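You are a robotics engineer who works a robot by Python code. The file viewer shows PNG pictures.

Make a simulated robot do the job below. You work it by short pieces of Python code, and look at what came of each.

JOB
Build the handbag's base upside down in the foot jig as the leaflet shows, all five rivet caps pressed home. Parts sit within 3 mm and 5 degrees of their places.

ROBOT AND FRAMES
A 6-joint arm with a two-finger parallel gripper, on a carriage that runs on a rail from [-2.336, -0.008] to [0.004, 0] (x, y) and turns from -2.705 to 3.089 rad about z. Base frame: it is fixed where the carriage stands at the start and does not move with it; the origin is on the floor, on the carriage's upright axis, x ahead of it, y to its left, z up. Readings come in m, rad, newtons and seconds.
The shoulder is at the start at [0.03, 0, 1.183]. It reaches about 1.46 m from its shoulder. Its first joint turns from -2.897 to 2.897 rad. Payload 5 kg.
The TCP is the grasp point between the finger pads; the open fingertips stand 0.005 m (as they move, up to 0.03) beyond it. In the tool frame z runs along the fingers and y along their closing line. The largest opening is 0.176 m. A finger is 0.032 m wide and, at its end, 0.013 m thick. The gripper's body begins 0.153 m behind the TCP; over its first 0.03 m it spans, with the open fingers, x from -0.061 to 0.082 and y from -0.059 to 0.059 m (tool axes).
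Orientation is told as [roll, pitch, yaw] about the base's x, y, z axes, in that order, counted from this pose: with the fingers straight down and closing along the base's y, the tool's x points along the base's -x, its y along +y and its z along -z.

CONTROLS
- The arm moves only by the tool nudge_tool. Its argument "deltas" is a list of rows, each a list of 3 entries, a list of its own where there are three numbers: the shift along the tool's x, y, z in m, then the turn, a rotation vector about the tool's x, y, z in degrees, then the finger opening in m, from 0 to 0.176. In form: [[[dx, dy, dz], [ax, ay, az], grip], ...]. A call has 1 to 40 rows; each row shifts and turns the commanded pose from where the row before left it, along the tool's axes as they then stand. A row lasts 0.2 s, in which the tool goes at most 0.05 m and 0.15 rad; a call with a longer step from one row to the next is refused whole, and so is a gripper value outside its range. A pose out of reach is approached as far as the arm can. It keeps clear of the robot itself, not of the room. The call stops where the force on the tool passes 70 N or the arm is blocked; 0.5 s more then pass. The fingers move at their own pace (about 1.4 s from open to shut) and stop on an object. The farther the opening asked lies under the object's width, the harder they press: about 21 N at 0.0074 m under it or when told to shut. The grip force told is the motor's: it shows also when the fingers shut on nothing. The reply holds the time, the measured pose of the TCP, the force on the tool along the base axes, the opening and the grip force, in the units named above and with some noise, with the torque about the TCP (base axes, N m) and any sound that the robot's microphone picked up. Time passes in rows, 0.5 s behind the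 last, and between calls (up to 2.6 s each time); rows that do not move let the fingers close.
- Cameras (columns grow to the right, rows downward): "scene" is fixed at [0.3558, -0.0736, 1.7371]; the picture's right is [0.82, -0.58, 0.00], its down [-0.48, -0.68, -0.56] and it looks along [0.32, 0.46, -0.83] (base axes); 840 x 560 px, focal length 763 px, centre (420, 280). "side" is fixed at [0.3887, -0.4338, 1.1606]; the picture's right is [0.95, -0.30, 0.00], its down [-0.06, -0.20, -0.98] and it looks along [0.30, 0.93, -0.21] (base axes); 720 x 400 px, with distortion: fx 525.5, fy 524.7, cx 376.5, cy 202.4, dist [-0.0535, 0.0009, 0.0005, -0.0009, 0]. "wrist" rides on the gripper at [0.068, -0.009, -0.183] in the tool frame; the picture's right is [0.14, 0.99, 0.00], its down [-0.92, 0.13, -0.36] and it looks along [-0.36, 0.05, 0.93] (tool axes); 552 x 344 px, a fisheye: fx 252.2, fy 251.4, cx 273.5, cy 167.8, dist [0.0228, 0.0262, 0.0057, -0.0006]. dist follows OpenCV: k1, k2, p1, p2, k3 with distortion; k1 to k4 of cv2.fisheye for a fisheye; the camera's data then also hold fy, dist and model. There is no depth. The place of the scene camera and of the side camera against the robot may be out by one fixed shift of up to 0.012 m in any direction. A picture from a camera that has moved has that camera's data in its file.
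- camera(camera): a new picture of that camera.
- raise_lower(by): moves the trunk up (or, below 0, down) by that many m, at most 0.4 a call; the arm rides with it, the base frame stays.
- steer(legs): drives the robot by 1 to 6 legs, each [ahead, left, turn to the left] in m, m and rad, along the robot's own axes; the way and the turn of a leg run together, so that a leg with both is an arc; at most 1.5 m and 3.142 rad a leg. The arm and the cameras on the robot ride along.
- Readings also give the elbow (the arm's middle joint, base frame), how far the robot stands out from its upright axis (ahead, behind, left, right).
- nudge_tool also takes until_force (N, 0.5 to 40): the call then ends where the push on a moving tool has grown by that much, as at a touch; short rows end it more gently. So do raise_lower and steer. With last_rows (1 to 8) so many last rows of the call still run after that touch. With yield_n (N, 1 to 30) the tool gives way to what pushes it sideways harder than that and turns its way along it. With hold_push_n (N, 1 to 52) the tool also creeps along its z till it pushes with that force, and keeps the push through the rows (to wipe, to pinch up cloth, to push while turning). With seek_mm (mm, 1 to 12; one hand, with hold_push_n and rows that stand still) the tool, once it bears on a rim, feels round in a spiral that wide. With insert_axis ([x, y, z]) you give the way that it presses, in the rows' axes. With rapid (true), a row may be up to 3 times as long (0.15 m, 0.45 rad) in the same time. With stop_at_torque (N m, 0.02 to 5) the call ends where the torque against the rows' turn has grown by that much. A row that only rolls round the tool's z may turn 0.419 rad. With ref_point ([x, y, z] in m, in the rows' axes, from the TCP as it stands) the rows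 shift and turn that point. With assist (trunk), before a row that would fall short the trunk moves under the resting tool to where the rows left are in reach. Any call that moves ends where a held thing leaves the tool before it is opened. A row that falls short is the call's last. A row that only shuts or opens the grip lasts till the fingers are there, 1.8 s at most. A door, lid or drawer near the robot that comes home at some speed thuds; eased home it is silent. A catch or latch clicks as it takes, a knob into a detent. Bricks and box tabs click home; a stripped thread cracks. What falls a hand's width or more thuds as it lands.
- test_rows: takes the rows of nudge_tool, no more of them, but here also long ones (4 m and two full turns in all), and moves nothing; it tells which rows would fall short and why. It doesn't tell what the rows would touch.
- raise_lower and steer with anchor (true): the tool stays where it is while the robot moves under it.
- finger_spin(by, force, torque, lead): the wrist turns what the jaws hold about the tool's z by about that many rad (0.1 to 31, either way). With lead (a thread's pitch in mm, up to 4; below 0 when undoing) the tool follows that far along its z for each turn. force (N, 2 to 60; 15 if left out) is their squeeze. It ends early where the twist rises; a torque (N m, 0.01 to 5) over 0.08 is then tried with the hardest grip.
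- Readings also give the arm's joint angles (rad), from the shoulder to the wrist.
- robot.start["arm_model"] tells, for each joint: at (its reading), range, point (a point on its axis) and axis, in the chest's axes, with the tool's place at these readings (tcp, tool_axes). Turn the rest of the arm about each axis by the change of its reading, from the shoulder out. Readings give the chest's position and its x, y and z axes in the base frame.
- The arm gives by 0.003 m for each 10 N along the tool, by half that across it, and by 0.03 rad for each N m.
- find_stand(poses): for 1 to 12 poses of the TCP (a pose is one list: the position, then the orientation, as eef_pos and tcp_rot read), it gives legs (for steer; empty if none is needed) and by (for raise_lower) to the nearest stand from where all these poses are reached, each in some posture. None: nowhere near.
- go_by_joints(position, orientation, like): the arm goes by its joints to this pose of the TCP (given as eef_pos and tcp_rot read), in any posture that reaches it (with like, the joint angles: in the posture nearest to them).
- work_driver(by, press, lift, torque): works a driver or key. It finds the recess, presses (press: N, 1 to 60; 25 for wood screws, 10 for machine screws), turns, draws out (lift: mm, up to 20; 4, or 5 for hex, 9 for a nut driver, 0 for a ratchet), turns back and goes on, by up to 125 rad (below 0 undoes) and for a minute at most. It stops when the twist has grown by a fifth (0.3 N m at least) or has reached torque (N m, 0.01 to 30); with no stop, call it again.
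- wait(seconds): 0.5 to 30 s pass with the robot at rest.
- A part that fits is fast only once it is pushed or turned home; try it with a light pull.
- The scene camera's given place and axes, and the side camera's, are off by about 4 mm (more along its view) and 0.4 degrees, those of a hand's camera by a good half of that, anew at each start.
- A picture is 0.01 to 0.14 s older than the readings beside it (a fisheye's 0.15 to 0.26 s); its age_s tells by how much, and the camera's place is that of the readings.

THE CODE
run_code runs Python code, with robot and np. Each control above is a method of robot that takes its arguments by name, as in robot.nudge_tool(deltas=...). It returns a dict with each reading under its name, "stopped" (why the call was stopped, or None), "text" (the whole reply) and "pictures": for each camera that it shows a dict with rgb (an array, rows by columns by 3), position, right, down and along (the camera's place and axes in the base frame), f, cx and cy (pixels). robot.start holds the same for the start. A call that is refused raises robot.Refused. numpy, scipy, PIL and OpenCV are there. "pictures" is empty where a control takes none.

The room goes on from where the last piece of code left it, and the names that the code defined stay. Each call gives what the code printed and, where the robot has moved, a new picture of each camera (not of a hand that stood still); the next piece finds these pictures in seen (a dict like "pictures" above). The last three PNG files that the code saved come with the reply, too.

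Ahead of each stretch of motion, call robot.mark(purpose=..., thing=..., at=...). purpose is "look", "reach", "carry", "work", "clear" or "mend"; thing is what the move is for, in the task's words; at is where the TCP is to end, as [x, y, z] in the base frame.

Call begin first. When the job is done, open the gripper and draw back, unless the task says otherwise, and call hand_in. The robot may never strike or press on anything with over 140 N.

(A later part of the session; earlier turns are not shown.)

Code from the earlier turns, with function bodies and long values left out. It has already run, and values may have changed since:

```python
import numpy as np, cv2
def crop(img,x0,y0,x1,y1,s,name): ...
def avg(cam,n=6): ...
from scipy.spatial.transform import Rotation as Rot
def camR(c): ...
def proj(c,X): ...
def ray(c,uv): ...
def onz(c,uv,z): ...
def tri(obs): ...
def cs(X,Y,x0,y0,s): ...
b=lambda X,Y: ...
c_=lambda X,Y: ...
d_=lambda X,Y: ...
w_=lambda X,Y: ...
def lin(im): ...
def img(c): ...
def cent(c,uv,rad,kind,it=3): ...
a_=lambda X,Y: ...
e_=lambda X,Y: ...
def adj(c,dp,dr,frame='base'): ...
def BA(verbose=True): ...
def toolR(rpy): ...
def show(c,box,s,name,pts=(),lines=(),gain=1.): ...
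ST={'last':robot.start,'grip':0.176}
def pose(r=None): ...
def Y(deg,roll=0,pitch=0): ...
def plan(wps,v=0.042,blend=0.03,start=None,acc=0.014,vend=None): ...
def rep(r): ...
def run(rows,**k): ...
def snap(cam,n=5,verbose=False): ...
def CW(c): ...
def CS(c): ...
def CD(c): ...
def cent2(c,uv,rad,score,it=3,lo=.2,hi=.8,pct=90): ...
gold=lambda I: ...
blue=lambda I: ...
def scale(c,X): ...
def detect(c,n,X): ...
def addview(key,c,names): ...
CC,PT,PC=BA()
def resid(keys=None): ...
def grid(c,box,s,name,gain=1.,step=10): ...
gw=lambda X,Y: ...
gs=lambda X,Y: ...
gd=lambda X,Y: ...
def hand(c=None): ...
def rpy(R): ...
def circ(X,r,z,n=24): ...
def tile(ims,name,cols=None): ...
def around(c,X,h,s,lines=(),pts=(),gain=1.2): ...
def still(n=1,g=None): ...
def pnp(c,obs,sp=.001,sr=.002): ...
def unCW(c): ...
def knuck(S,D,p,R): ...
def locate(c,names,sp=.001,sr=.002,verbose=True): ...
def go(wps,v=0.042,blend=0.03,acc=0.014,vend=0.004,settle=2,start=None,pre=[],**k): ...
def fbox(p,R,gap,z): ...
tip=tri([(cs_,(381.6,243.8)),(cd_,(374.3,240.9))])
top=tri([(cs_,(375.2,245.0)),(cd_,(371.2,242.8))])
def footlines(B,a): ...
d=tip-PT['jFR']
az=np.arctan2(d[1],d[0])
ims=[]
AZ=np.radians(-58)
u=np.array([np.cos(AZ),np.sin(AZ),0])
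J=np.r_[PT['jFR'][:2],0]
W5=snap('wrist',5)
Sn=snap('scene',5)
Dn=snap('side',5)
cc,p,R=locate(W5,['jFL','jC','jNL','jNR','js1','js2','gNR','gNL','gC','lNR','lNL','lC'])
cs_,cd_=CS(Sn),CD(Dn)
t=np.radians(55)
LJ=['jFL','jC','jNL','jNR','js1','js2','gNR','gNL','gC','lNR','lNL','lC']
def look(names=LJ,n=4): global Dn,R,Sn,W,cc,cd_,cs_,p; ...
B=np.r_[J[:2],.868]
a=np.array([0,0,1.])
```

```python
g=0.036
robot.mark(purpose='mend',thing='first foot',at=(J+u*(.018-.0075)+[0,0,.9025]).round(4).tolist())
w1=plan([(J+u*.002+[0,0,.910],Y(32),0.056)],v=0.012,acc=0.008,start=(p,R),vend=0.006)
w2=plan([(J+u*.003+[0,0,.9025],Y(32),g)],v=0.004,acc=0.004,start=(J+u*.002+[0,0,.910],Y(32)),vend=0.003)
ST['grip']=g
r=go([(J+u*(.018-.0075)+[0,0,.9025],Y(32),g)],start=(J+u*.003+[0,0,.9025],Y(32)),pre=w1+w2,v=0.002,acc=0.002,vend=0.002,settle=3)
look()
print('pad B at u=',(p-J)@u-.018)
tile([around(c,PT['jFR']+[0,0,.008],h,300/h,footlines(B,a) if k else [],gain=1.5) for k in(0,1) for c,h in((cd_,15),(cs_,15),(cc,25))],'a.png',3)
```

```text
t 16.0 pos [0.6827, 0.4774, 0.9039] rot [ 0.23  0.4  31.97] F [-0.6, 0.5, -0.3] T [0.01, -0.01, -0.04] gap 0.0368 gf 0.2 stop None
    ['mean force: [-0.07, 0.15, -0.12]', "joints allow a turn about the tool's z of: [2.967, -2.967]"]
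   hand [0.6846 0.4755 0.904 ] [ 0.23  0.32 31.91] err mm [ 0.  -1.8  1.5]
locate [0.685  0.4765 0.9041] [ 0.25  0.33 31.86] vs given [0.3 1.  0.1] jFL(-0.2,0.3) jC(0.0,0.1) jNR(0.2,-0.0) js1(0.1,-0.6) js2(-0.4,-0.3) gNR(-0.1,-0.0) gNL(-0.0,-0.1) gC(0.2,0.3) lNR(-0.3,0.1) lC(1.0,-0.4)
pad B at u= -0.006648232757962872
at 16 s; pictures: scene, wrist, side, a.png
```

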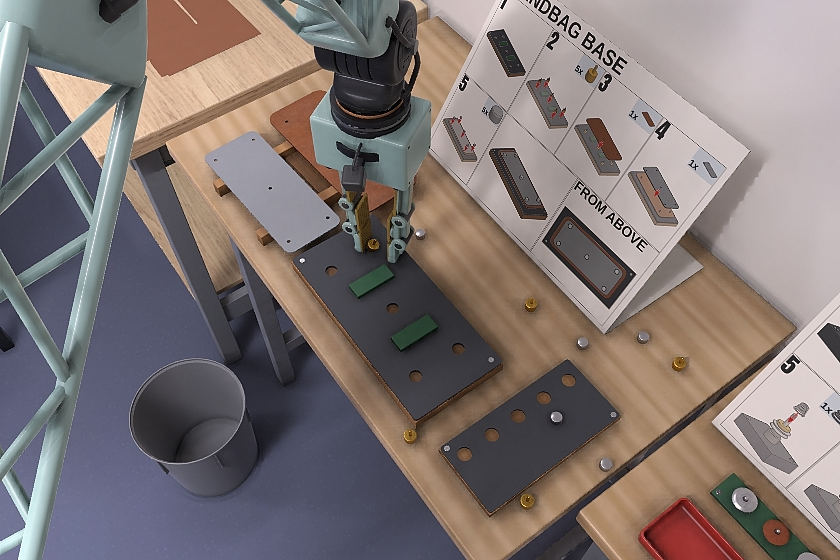

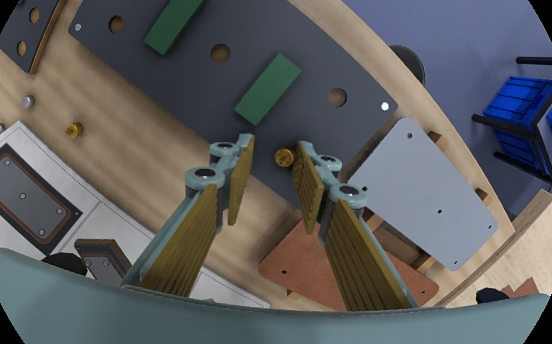

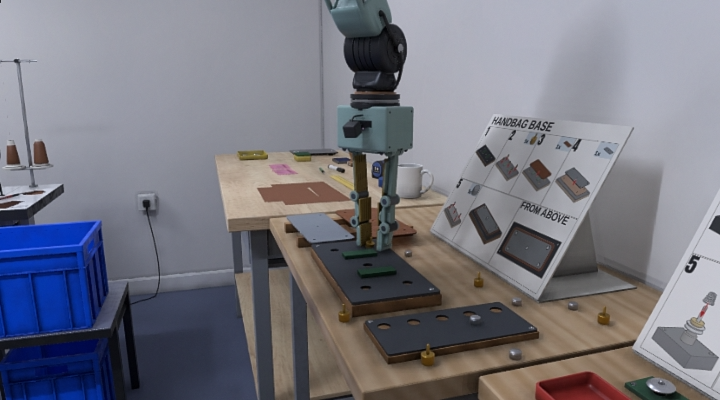

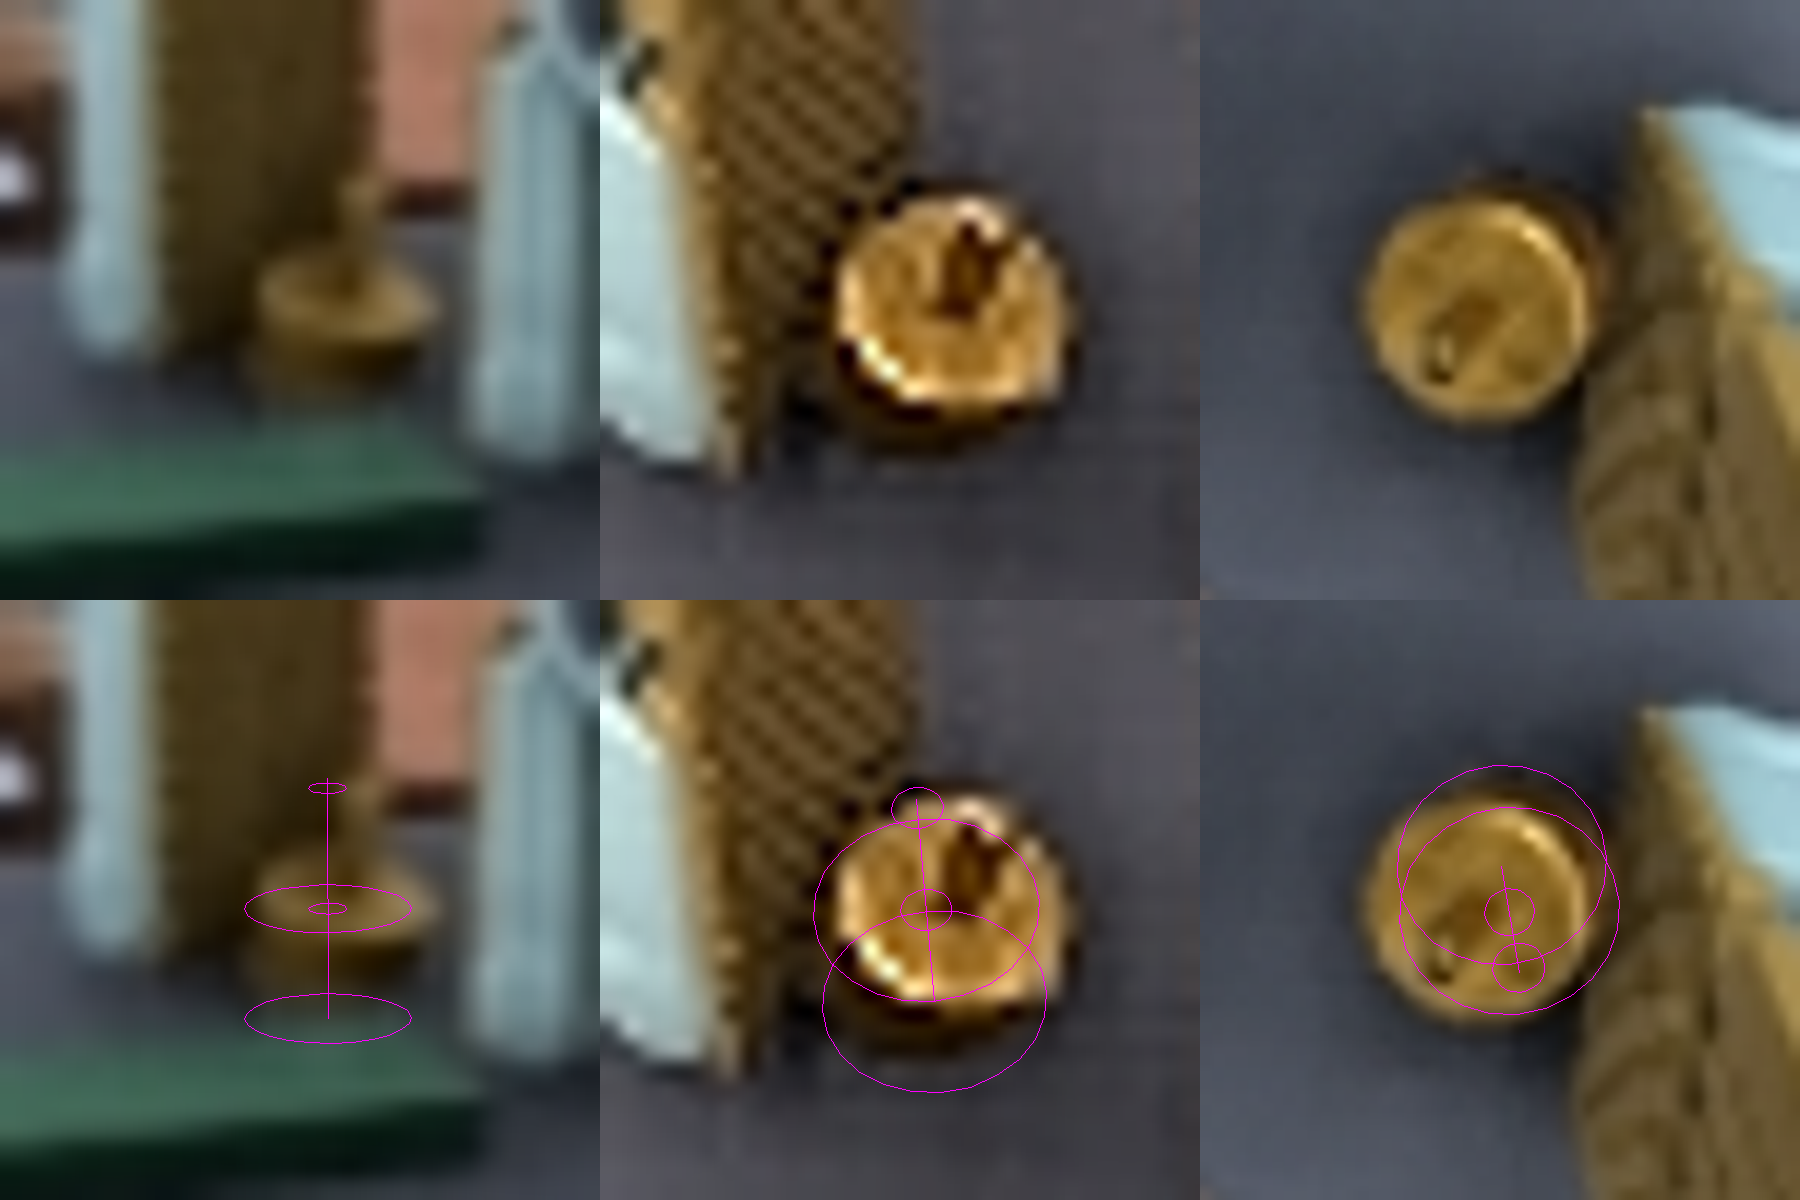

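```python
robot.mark(purpose='mend',thing='first foot',at=(J+[0,0,.904]).round(4).tolist())
r=go([(J+u*.001+[0,0,.9035],Y(32),g)],start=(p,R),v=0.005,acc=0.003,vend=0.003,settle=3)
look()
print('hand u',(p-J)@u)
tile([around(c,PT['jFR']+[0,0,.008],h,300/h,footlines(B,a) if k else [],gain=1.5) for k in(0,1) for c,h in((cd_,15),(cs_,15),(cc,25))],'a.png',3)
```

```text
t 17.3 pos [0.678, 0.4882, 0.903] rot [-0.17 -0.17 32.72] F [0.0, -0.7, -0.4] T [-0.02, -0.03, 0.01] gap 0.0363 gf 0.0 stop None
    ['mean force: [-0.09, 0.4, -0.5]', "joints allow a turn about the tool's z of: [2.793, -2.967]"]
   hand [0.6791 0.4862 0.9036] [-0.14 -0.22 32.59] err mm [-0.5  0.9  0.1]
locate [0.6795 0.4861 0.9029] [-0.16 -0.21 32.45] vs given [ 0.5 -0.2 -0.8] jFL(-0.2,0.2) jC(0.1,0.1) jNR(0.1,0.1) js1(0.1,-0.4) js2(-0.5,-0.3) gNL(0.2,-0.2) gC(0.2,0.1) lNR(-0.3,0.0) lNL(0.1,-0.2)
hand u 0.00037307301816610997
at 17 s; pictures: scene, wrist, side, a.png
```

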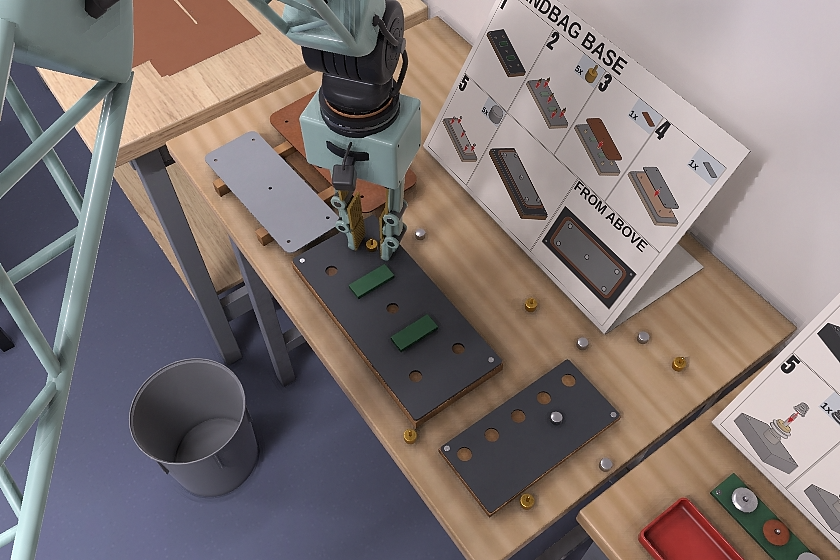

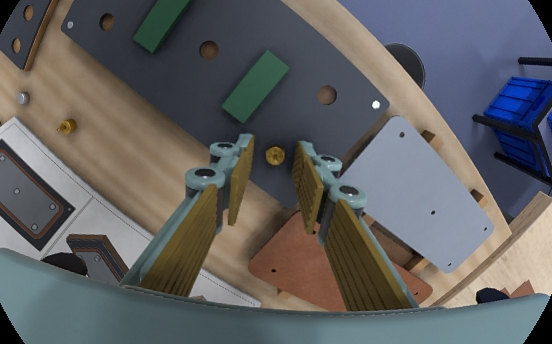

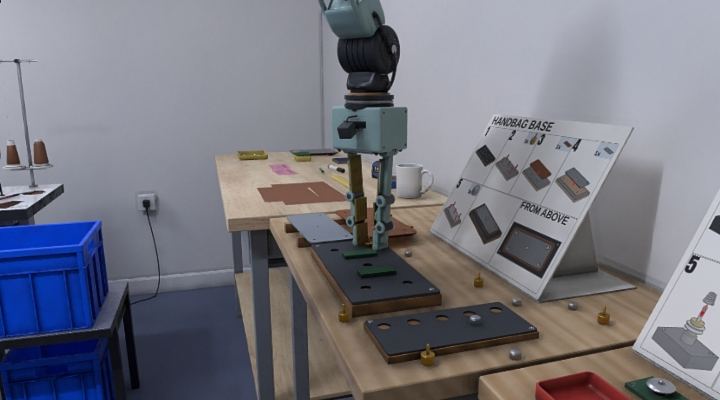

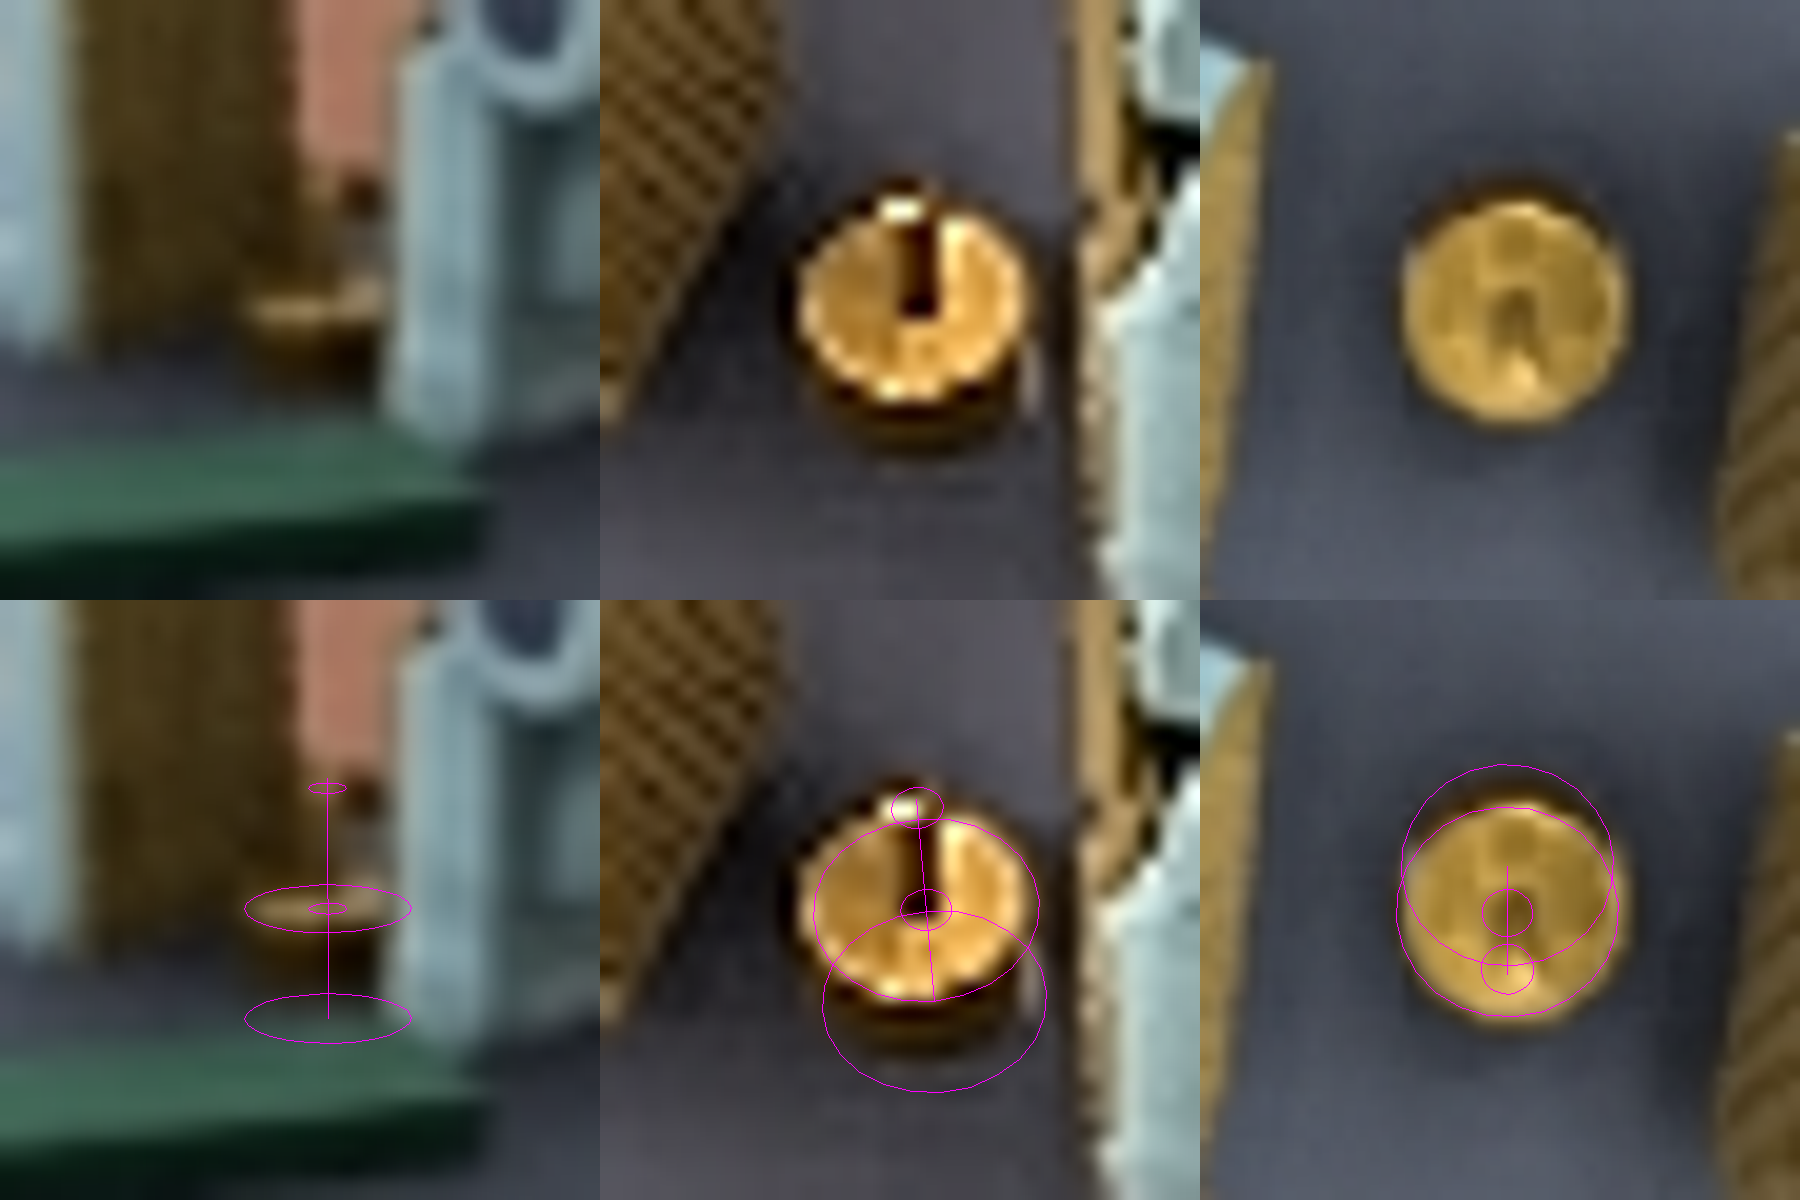

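```python
WJ=[W5,W]   # keep views for the map
ST['cmdR']=Y(32.28,-0.09,-0.22)
def run(rows,**k):
    r=robot.nudge_tool(deltas=rows,**k);ST['last']=r;ST['grip']=rows[-1][2];rep(r)
    if 'commanded pose is now the measured' in r['text'] or r['stopped']: ST['cmdR']=toolR(r['tcp_rot'])
    else:
        for row in rows: ST['cmdR']=ST['cmdR']@Rot.from_rotvec(np.radians(row[1])).as_matrix()
    return r
def go(wps,frm=None,v=0.042,blend=0.03,acc=0.014,vend=0.004,settle=2,pre=[],**k):
    frm=hand()[0] if frm is None else frm
    rows=pre+plan(wps,v,blend,start=(np.array(frm),ST['cmdR']),acc=acc,vend=vend);rows+=still(settle,rows[-1][2])
    r=run(rows,**k);p,R=hand();print('   hand',p.round(4),rpy(R).round(2),'err mm',((p-np.array(wps[-1][0]))*1e3).round(1));return r
X=PT['f2']
robot.mark(purpose='reach',thing='second foot',at=[X[0],X[1],0.88])
r=go([((p[0],p[1],0.945),None,0.036),((X[0],X[1],0.945),Y(0)),((X[0],X[1],0.895),None)],frm=p,blend=0.025)
look(['jNR','js2','t3','t4','t5','ts2','lNR','lNL','cap1','cap2','cap3','cap4','cap5','gNR'])
uf,_=detect(cc,'f2',X);Xf=onz(cc,uf,0.8557)[0];print('foot',Xf,X)
around(cc,X,40,10,[circ(Xf,.008,.850),circ(Xf,.008,.8615)]).save('a.png')
```

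```text
t 20.1 pos [0.8074, 0.2888, 0.8977] rot [-0.11 -0.17  0.29] F [0.6, 0.2, 0.4] T [0.02, -0.02, 0.0] gap 0.0363 gf 0.1 stop None
    ['mean force: [-0.03, 0.02, 0.08]', "joints allow a turn about the tool's z of: [2.618, -3.316]"]
   hand [0.8067 0.2887 0.8978] [-0.17 -0.2   0.18] err mm [-1.1  1.   2.8]
locate [0.8097 0.2883 0.8969] [-0.06 -0.17  0.12] vs given [ 3.  -0.5 -0.9] js2(-0.1,-0.2) t4(0.2,0.1) t5(0.3,-0.0) ts2(-1.3,0.1) lNR(0.2,-0.2) lNL(-0.2,-0.2) cap1(0.2,0.2) cap2(-0.4,0.2) cap3(-0.1,0.0) cap5(-0.0,-0.2) gNR(-0.1,0.0)
foot [0.80835565 0.28821804 0.8557    ] [0.80784241 0.28775107 0.85581352]
at 20 s; pictures: scene, wrist, side, a.png
```

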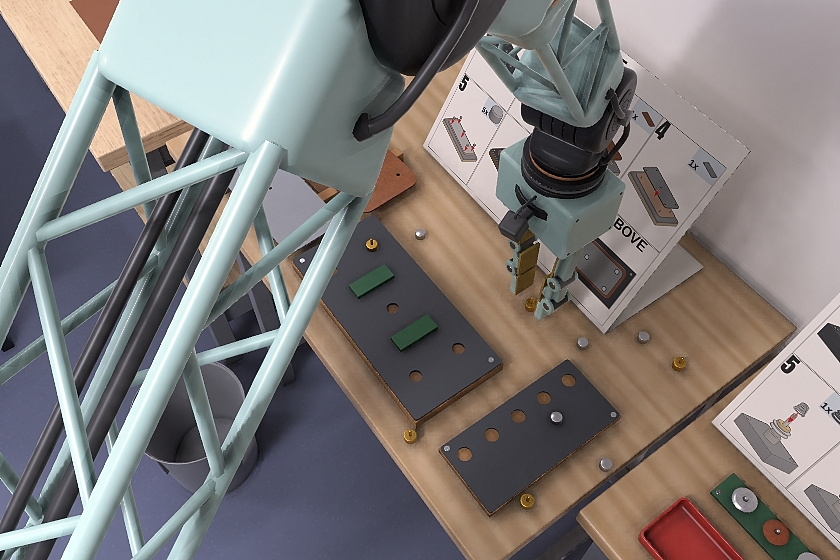

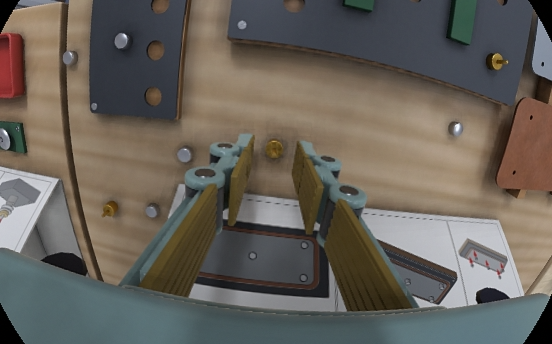

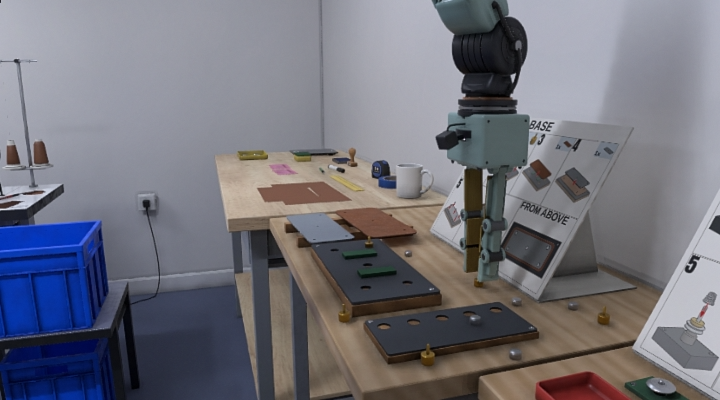

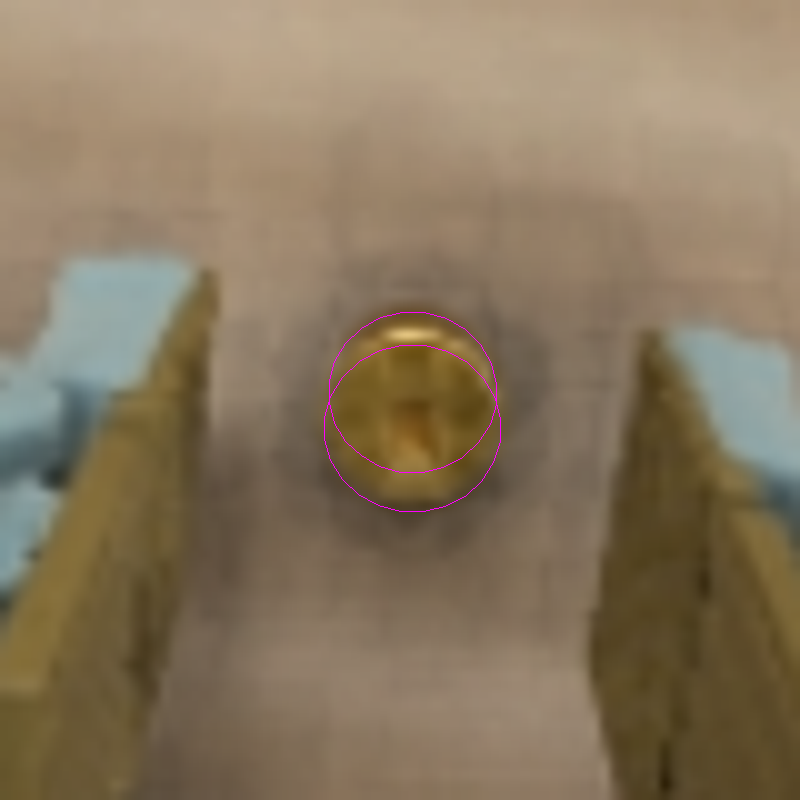

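```python
LT=['jNR','js2','t3','t4','t5','lNR','lNL','cap1','cap2','cap3','cap4','cap5','gNR']
r=go([((0.8083,0.2881,0.8797),None)],frm=p,v=0.006,acc=0.004,vend=0.002,until_force=4)
look(LT)
uf,_=detect(cc,'f2',X);Xf=onz(cc,uf,0.8555)[0];print('foot',Xf,'rel',Xf-p)
L=fbox(p,R,.0363,.0275)+[circ(Xf,.008,.850),circ(Xf,.008,.861)]
tile([around(cd_,Xf,22,18,L,gain=1.6),around(cs_,Xf,22,18,L,gain=1.3)],'a.png')
```

```text
t 21.5 pos [0.8054, 0.2888, 0.8804] rot [-0.11 -0.06  0.29] F [0.4, 0.0, 0.7] T [0.02, 0.0, 0.0] gap 0.0363 gf 0.1 stop None
    ['mean force: [0.37, -0.01, -0.39]', "joints allow a turn about the tool's z of: [2.618, -3.316]"]
   hand [0.8079 0.2892 0.8823] [-0.19 -0.26  0.17] err mm [-0.4  1.1  2.6]
locate [0.8084 0.2884 0.8796] [-0.14 -0.18  0.15] vs given [ 0.5 -0.8 -2.7] js2(-0.1,-0.2) t4(0.1,0.1) t5(0.2,0.0) lNR(0.0,0.0) lNL(-0.2,-0.2) cap1(0.4,0.1) cap2(-0.2,0.2) cap3(-0.3,0.0) cap5(-0.3,-0.2)
foot [0.80852745 0.28834548 0.8555    ] rel [ 1.71751819e-04 -5.04298227e-05 -2.40665094e-02]
at 22 s; pictures: scene, wrist, side, a.png
```

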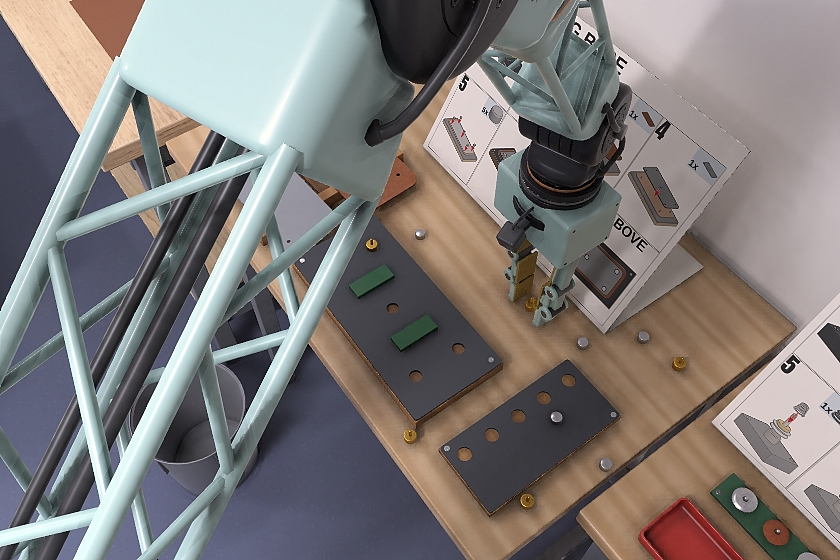

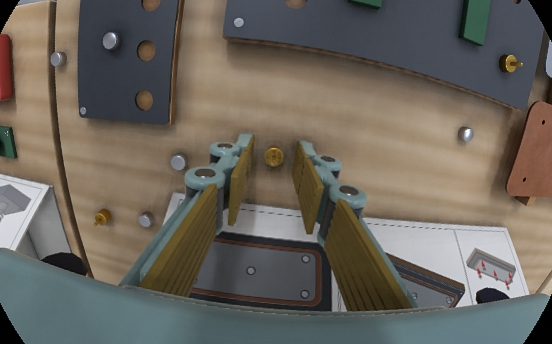

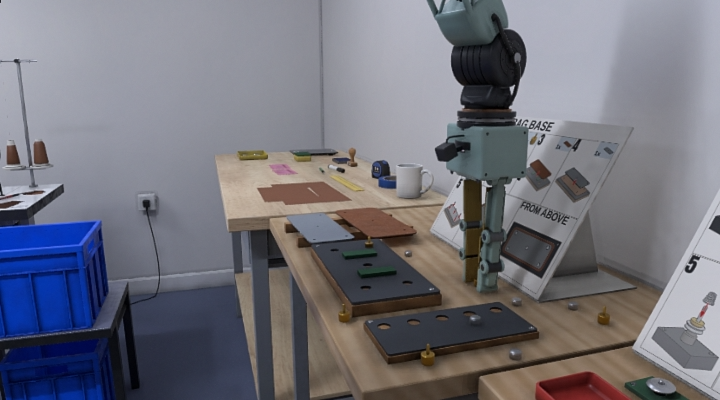

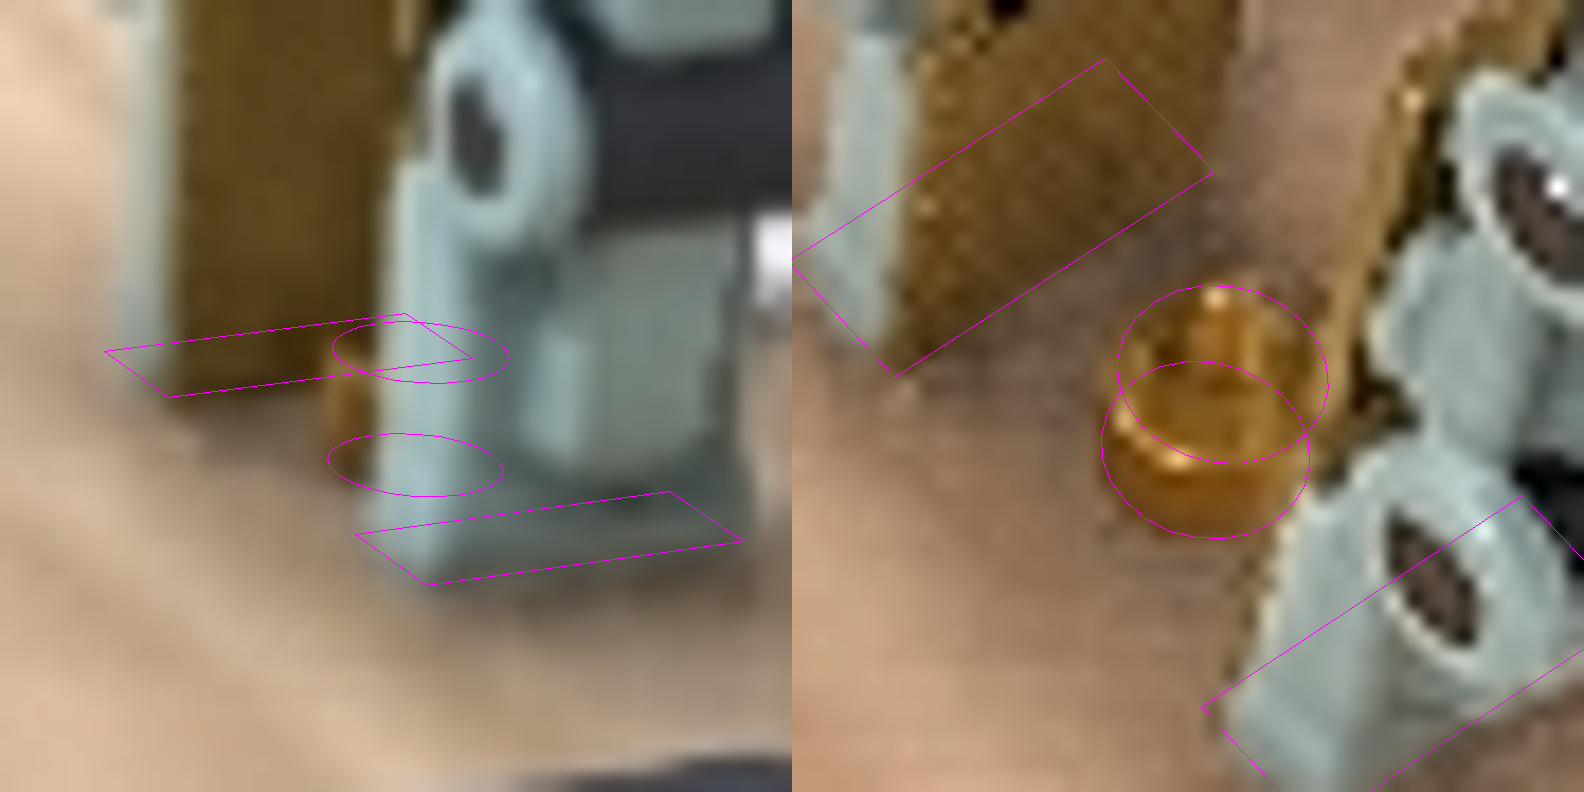

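```python
r=run(still(3,0.0115))
look(LT)
around(cc,Xf,30,14,[circ(Xf,.008,.850),circ(Xf,.008,.861)],gain=1.5).save('a.png')
```

```text
t 22.7 pos [0.8057, 0.2892, 0.8804] rot [-0.23 -0.06  0.29] F [0.1, 0.4, -0.2] T [0.05, 0.0, 0.0] gap 0.016 gf 9.7 stop None
    ['mean force: [-0.08, 0.03, 0.3]', "joints allow a turn about the tool's z of: [2.618, -3.316]"]
locate [0.8084 0.2886 0.8797] [-0.17 -0.18  0.14] vs given [ 0.2 -1.1 -2.5] js2(-0.0,-0.2) t4(0.1,0.2) t5(0.2,0.0) lNR(0.0,-0.1) lNL(-0.2,-0.1) cap1(0.4,0.2) cap2(-0.3,0.2) cap3(-0.3,-0.1) cap5(-0.4,-0.1)
at 23 s; pictures: scene, wrist, side, a.png
```

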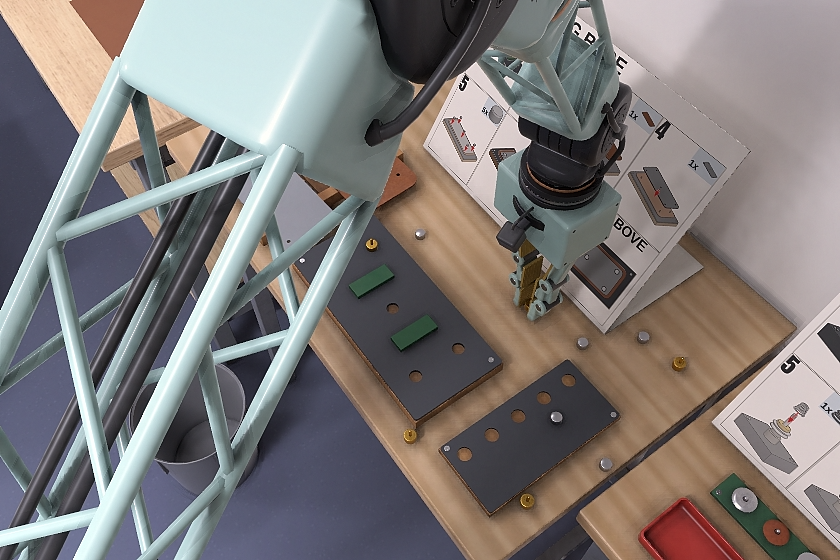

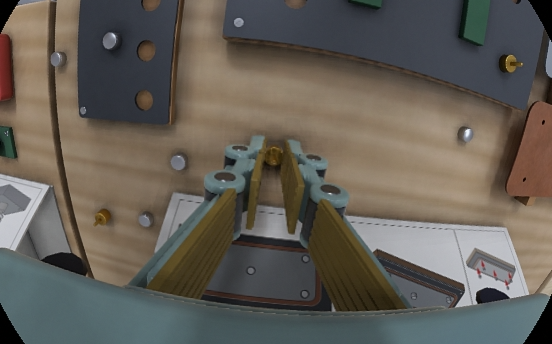

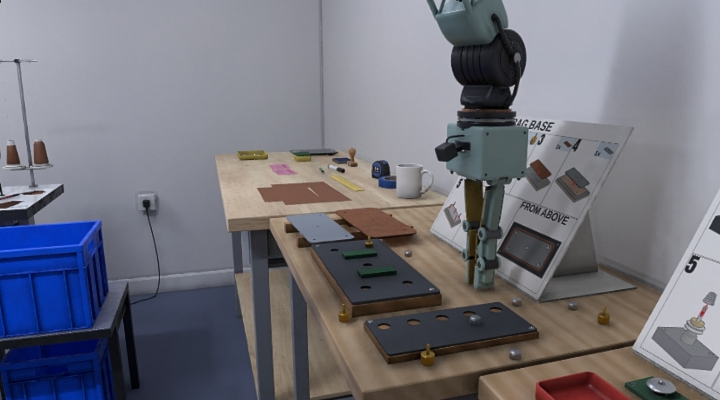

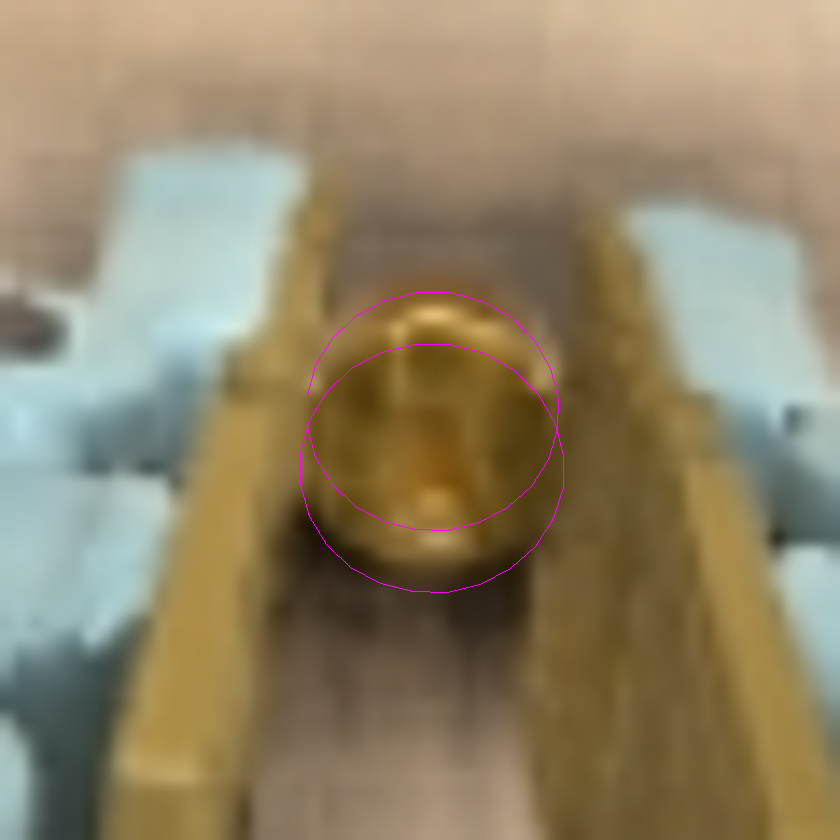

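```python
Wg=W
HOLD=np.array([-0.001,0,0.850-p[2]])
T=np.r_[PT['jFL'][:2],0.868]-HOLD
robot.mark(purpose='carry',thing='second foot',at=T.round(4).tolist())
r=go([((p[0],p[1],0.932),Y(0)),((T[0],T[1],0.932),None),(T+[0,0,0.011],None)],frm=p,blend=0.025)
look()
X=p+HOLD;print('target',T,'held at',X)
L=[circ(X,.008,X[2]),circ(X,.008,X[2]+.011),circ(PT['jFL'],.009,.872)]
tile([around(cc,X,25,12,[],gain=1.5),around(cc,X,25,12,L,gain=1.5),around(cd_,X,15,20,L,gain=1.5)],'a.png')
```

```text
t 25.4 pos [0.6071, 0.486, 0.9092] rot [-0.11 -0.17  0.29] F [0.4, -0.2, -0.6] T [0.04, -0.03, 0.03] gap 0.016 gf 10.2 stop None
    ['mean force: [0.07, 0.16, -0.67]', "joints allow a turn about the tool's z of: [2.269, -3.665]"]
   hand [0.6093 0.4851 0.9087] [-0.13 -0.21  0.08] err mm [-2.2 -0.6  0. ]
locate [0.6098 0.485  0.9074] [-0.21 -0.13  0.07] vs given [ 0.4 -0.1 -1.4] jC(0.3,-0.1) jNL(-0.0,-0.0) jNR(0.0,-0.1) js1(-0.3,0.0) js2(-0.5,0.2) gNR(-1.3,0.4) gNL(-0.0,-0.1) gC(0.3,-0.1) lNR(0.3,0.1) lC(0.1,0.0)
target [0.61153211 0.48573761 0.89772496] held at [0.60879478 0.48501478 0.87762633]
at 25 s; pictures: scene, wrist, side, a.png
```

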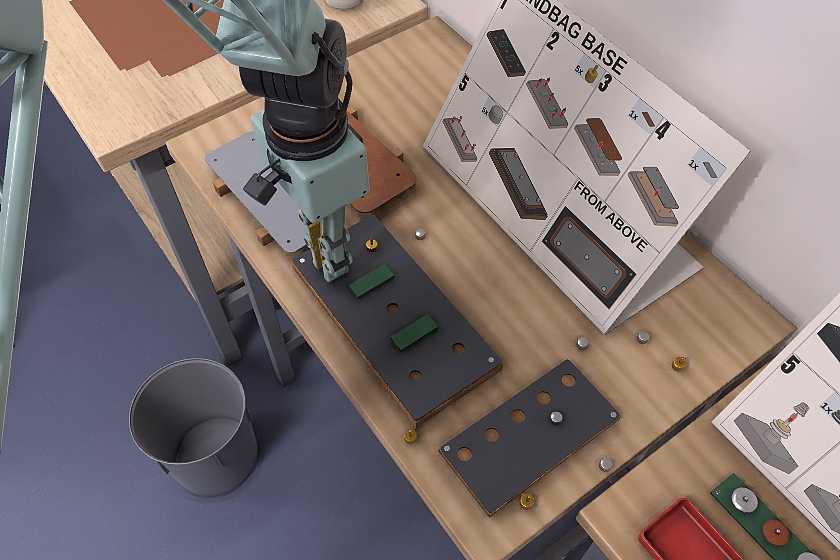

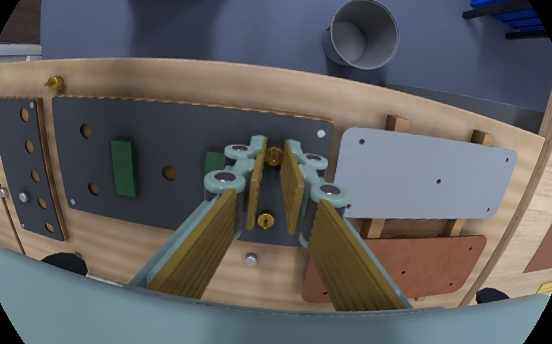

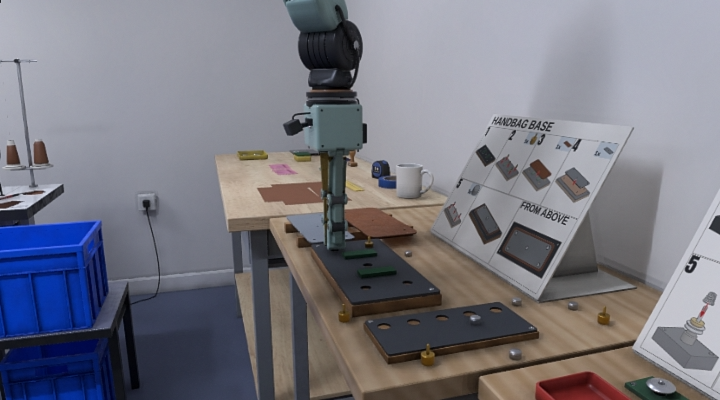

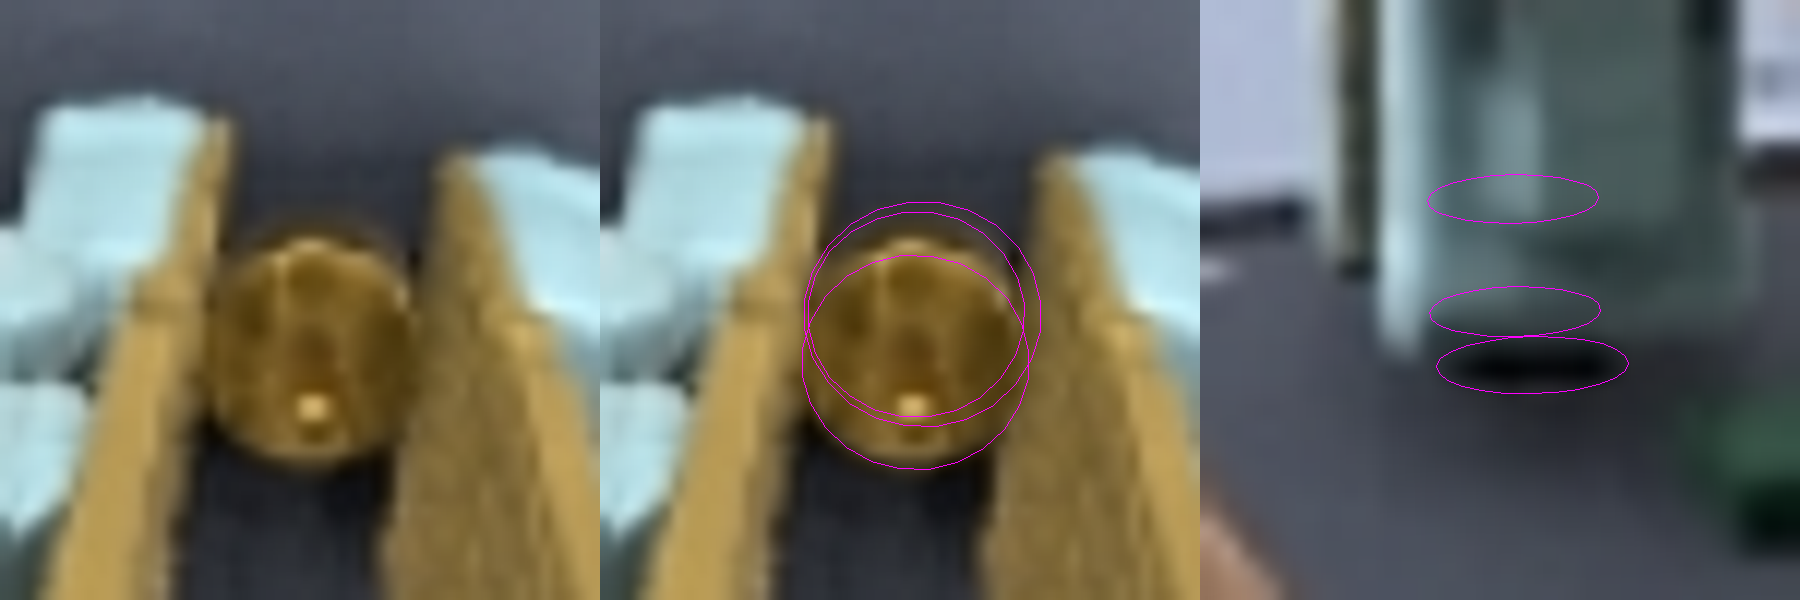

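```python
LJ=['jFL','jC','jNL','jNR','js1','js2','gNL','gC','lNR','lC']
HOLD[1]=-0.0002;T=np.r_[PT['jFL'][:2],0.868]-HOLD
r=go([(T+[0,0,0.0058],None)],frm=p,v=0.004,acc=0.002,vend=0.002)
look(LJ[1:]);print('miss mm',((p+HOLD-np.r_[PT['jFL'][:2],.872])*1e3).round(2))
```

```text
t 26.5 pos [0.609, 0.4876, 0.9025] rot [-0.11 -0.17  0.29] F [-0.4, 0.1, 0.8] T [0.02, -0.01, 0.02] gap 0.016 gf 10.4 stop None
    ['mean force: [-0.2, -0.11, -0.11]', "joints allow a turn about the tool's z of: [2.269, -3.665]"]
   hand [0.6104 0.4861 0.9048] [-0.21 -0.22  0.28] err mm [-1.2  0.2  1.3]
locate [0.6112 0.4863 0.9032] [-0.22 -0.13  0.11] vs given [ 0.9  0.2 -1.7] jC(0.2,0.0) jNL(-0.0,0.1) jNR(0.0,-0.1) js1(-0.4,-0.1) js2(-0.4,0.0) gNL(-0.1,-0.1) gC(0.2,-0.0) lNR(0.0,0.2) lC(0.0,-0.0)
miss mm [-0.31  0.35  1.43]
at 27 s; pictures: scene, wrist, side
```

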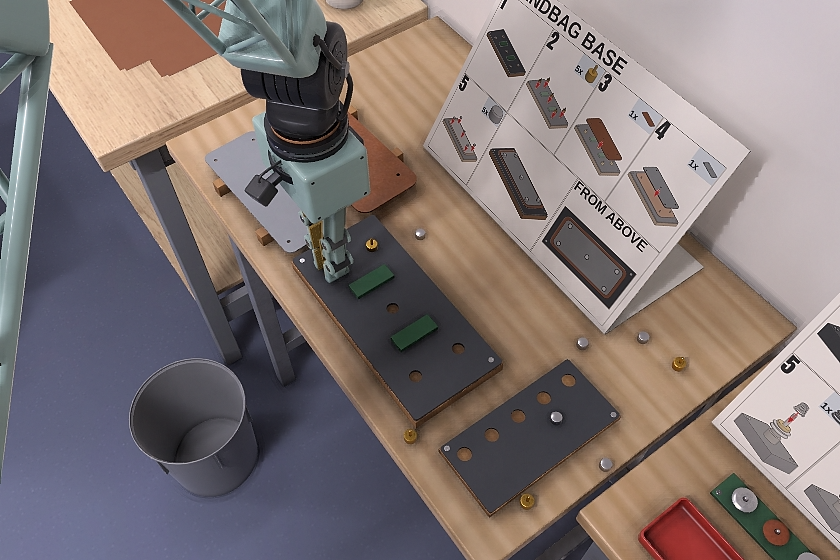

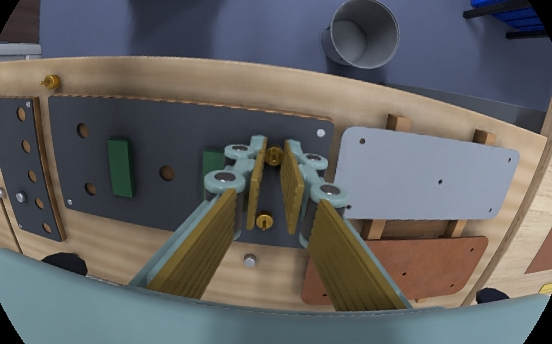

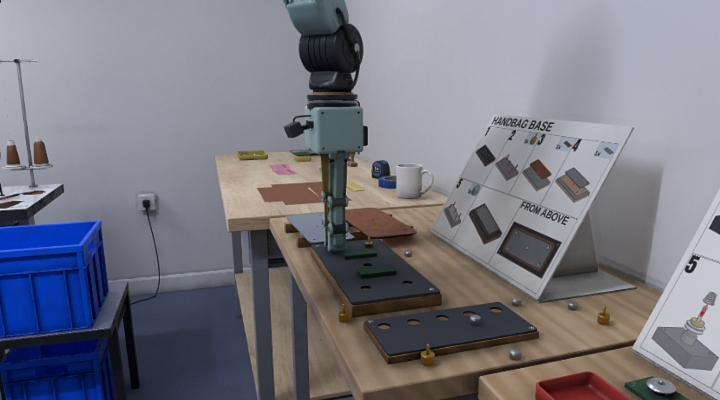

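```python
r=go([(p+[0.0002,-0.0002,-0.005],None)],frm=p,v=0.001,acc=0.001,vend=0.001,settle=2,until_force=2.5)
look(LJ[1:]);print('miss mm',((p+HOLD-np.r_[PT['jFL'][:2],.872])*1e3).round(2),'tcp above jig',p[2]-.872)
```

```text
t 27.8 pos [0.6098, 0.4878, 0.9028] rot [-0.23 -0.17  0.29] F [0.9, -0.1, 0.3] T [-0.04, -0.02, 0.03] gap 0.016 gf 9.4 stop stopped in row 4: the force on the tool changed by as much as was asked; the commanded pose now lies on the row's line, as far along as the tool got
    ["joints allow a turn about the tool's z of: [2.269, -3.665]", "stopped in row 4: the force on the tool changed by as much as was asked; the commanded pose now lies on the row's line, as far along as the tool got"]
   hand [0.6115 0.4857 0.9018] [-0.2  -0.23  0.11] err mm [ 0.1 -0.3  3.7]
locate [0.6113 0.4864 0.9015] [-0.2  -0.17  0.12] vs given [-0.2  0.7 -0.3] jC(0.3,0.0) jNL(-0.1,0.0) jNR(0.1,-0.1) js1(-0.3,-0.1) js2(-0.3,-0.0) gNL(-0.1,-0.0) gC(0.2,0.0) lNR(0.1,0.2) lC(-0.1,-0.0)
miss mm [-0.26  0.47 -0.22] tcp above jig 0.029505364097231923
at 28 s; pictures: scene, wrist, side
```

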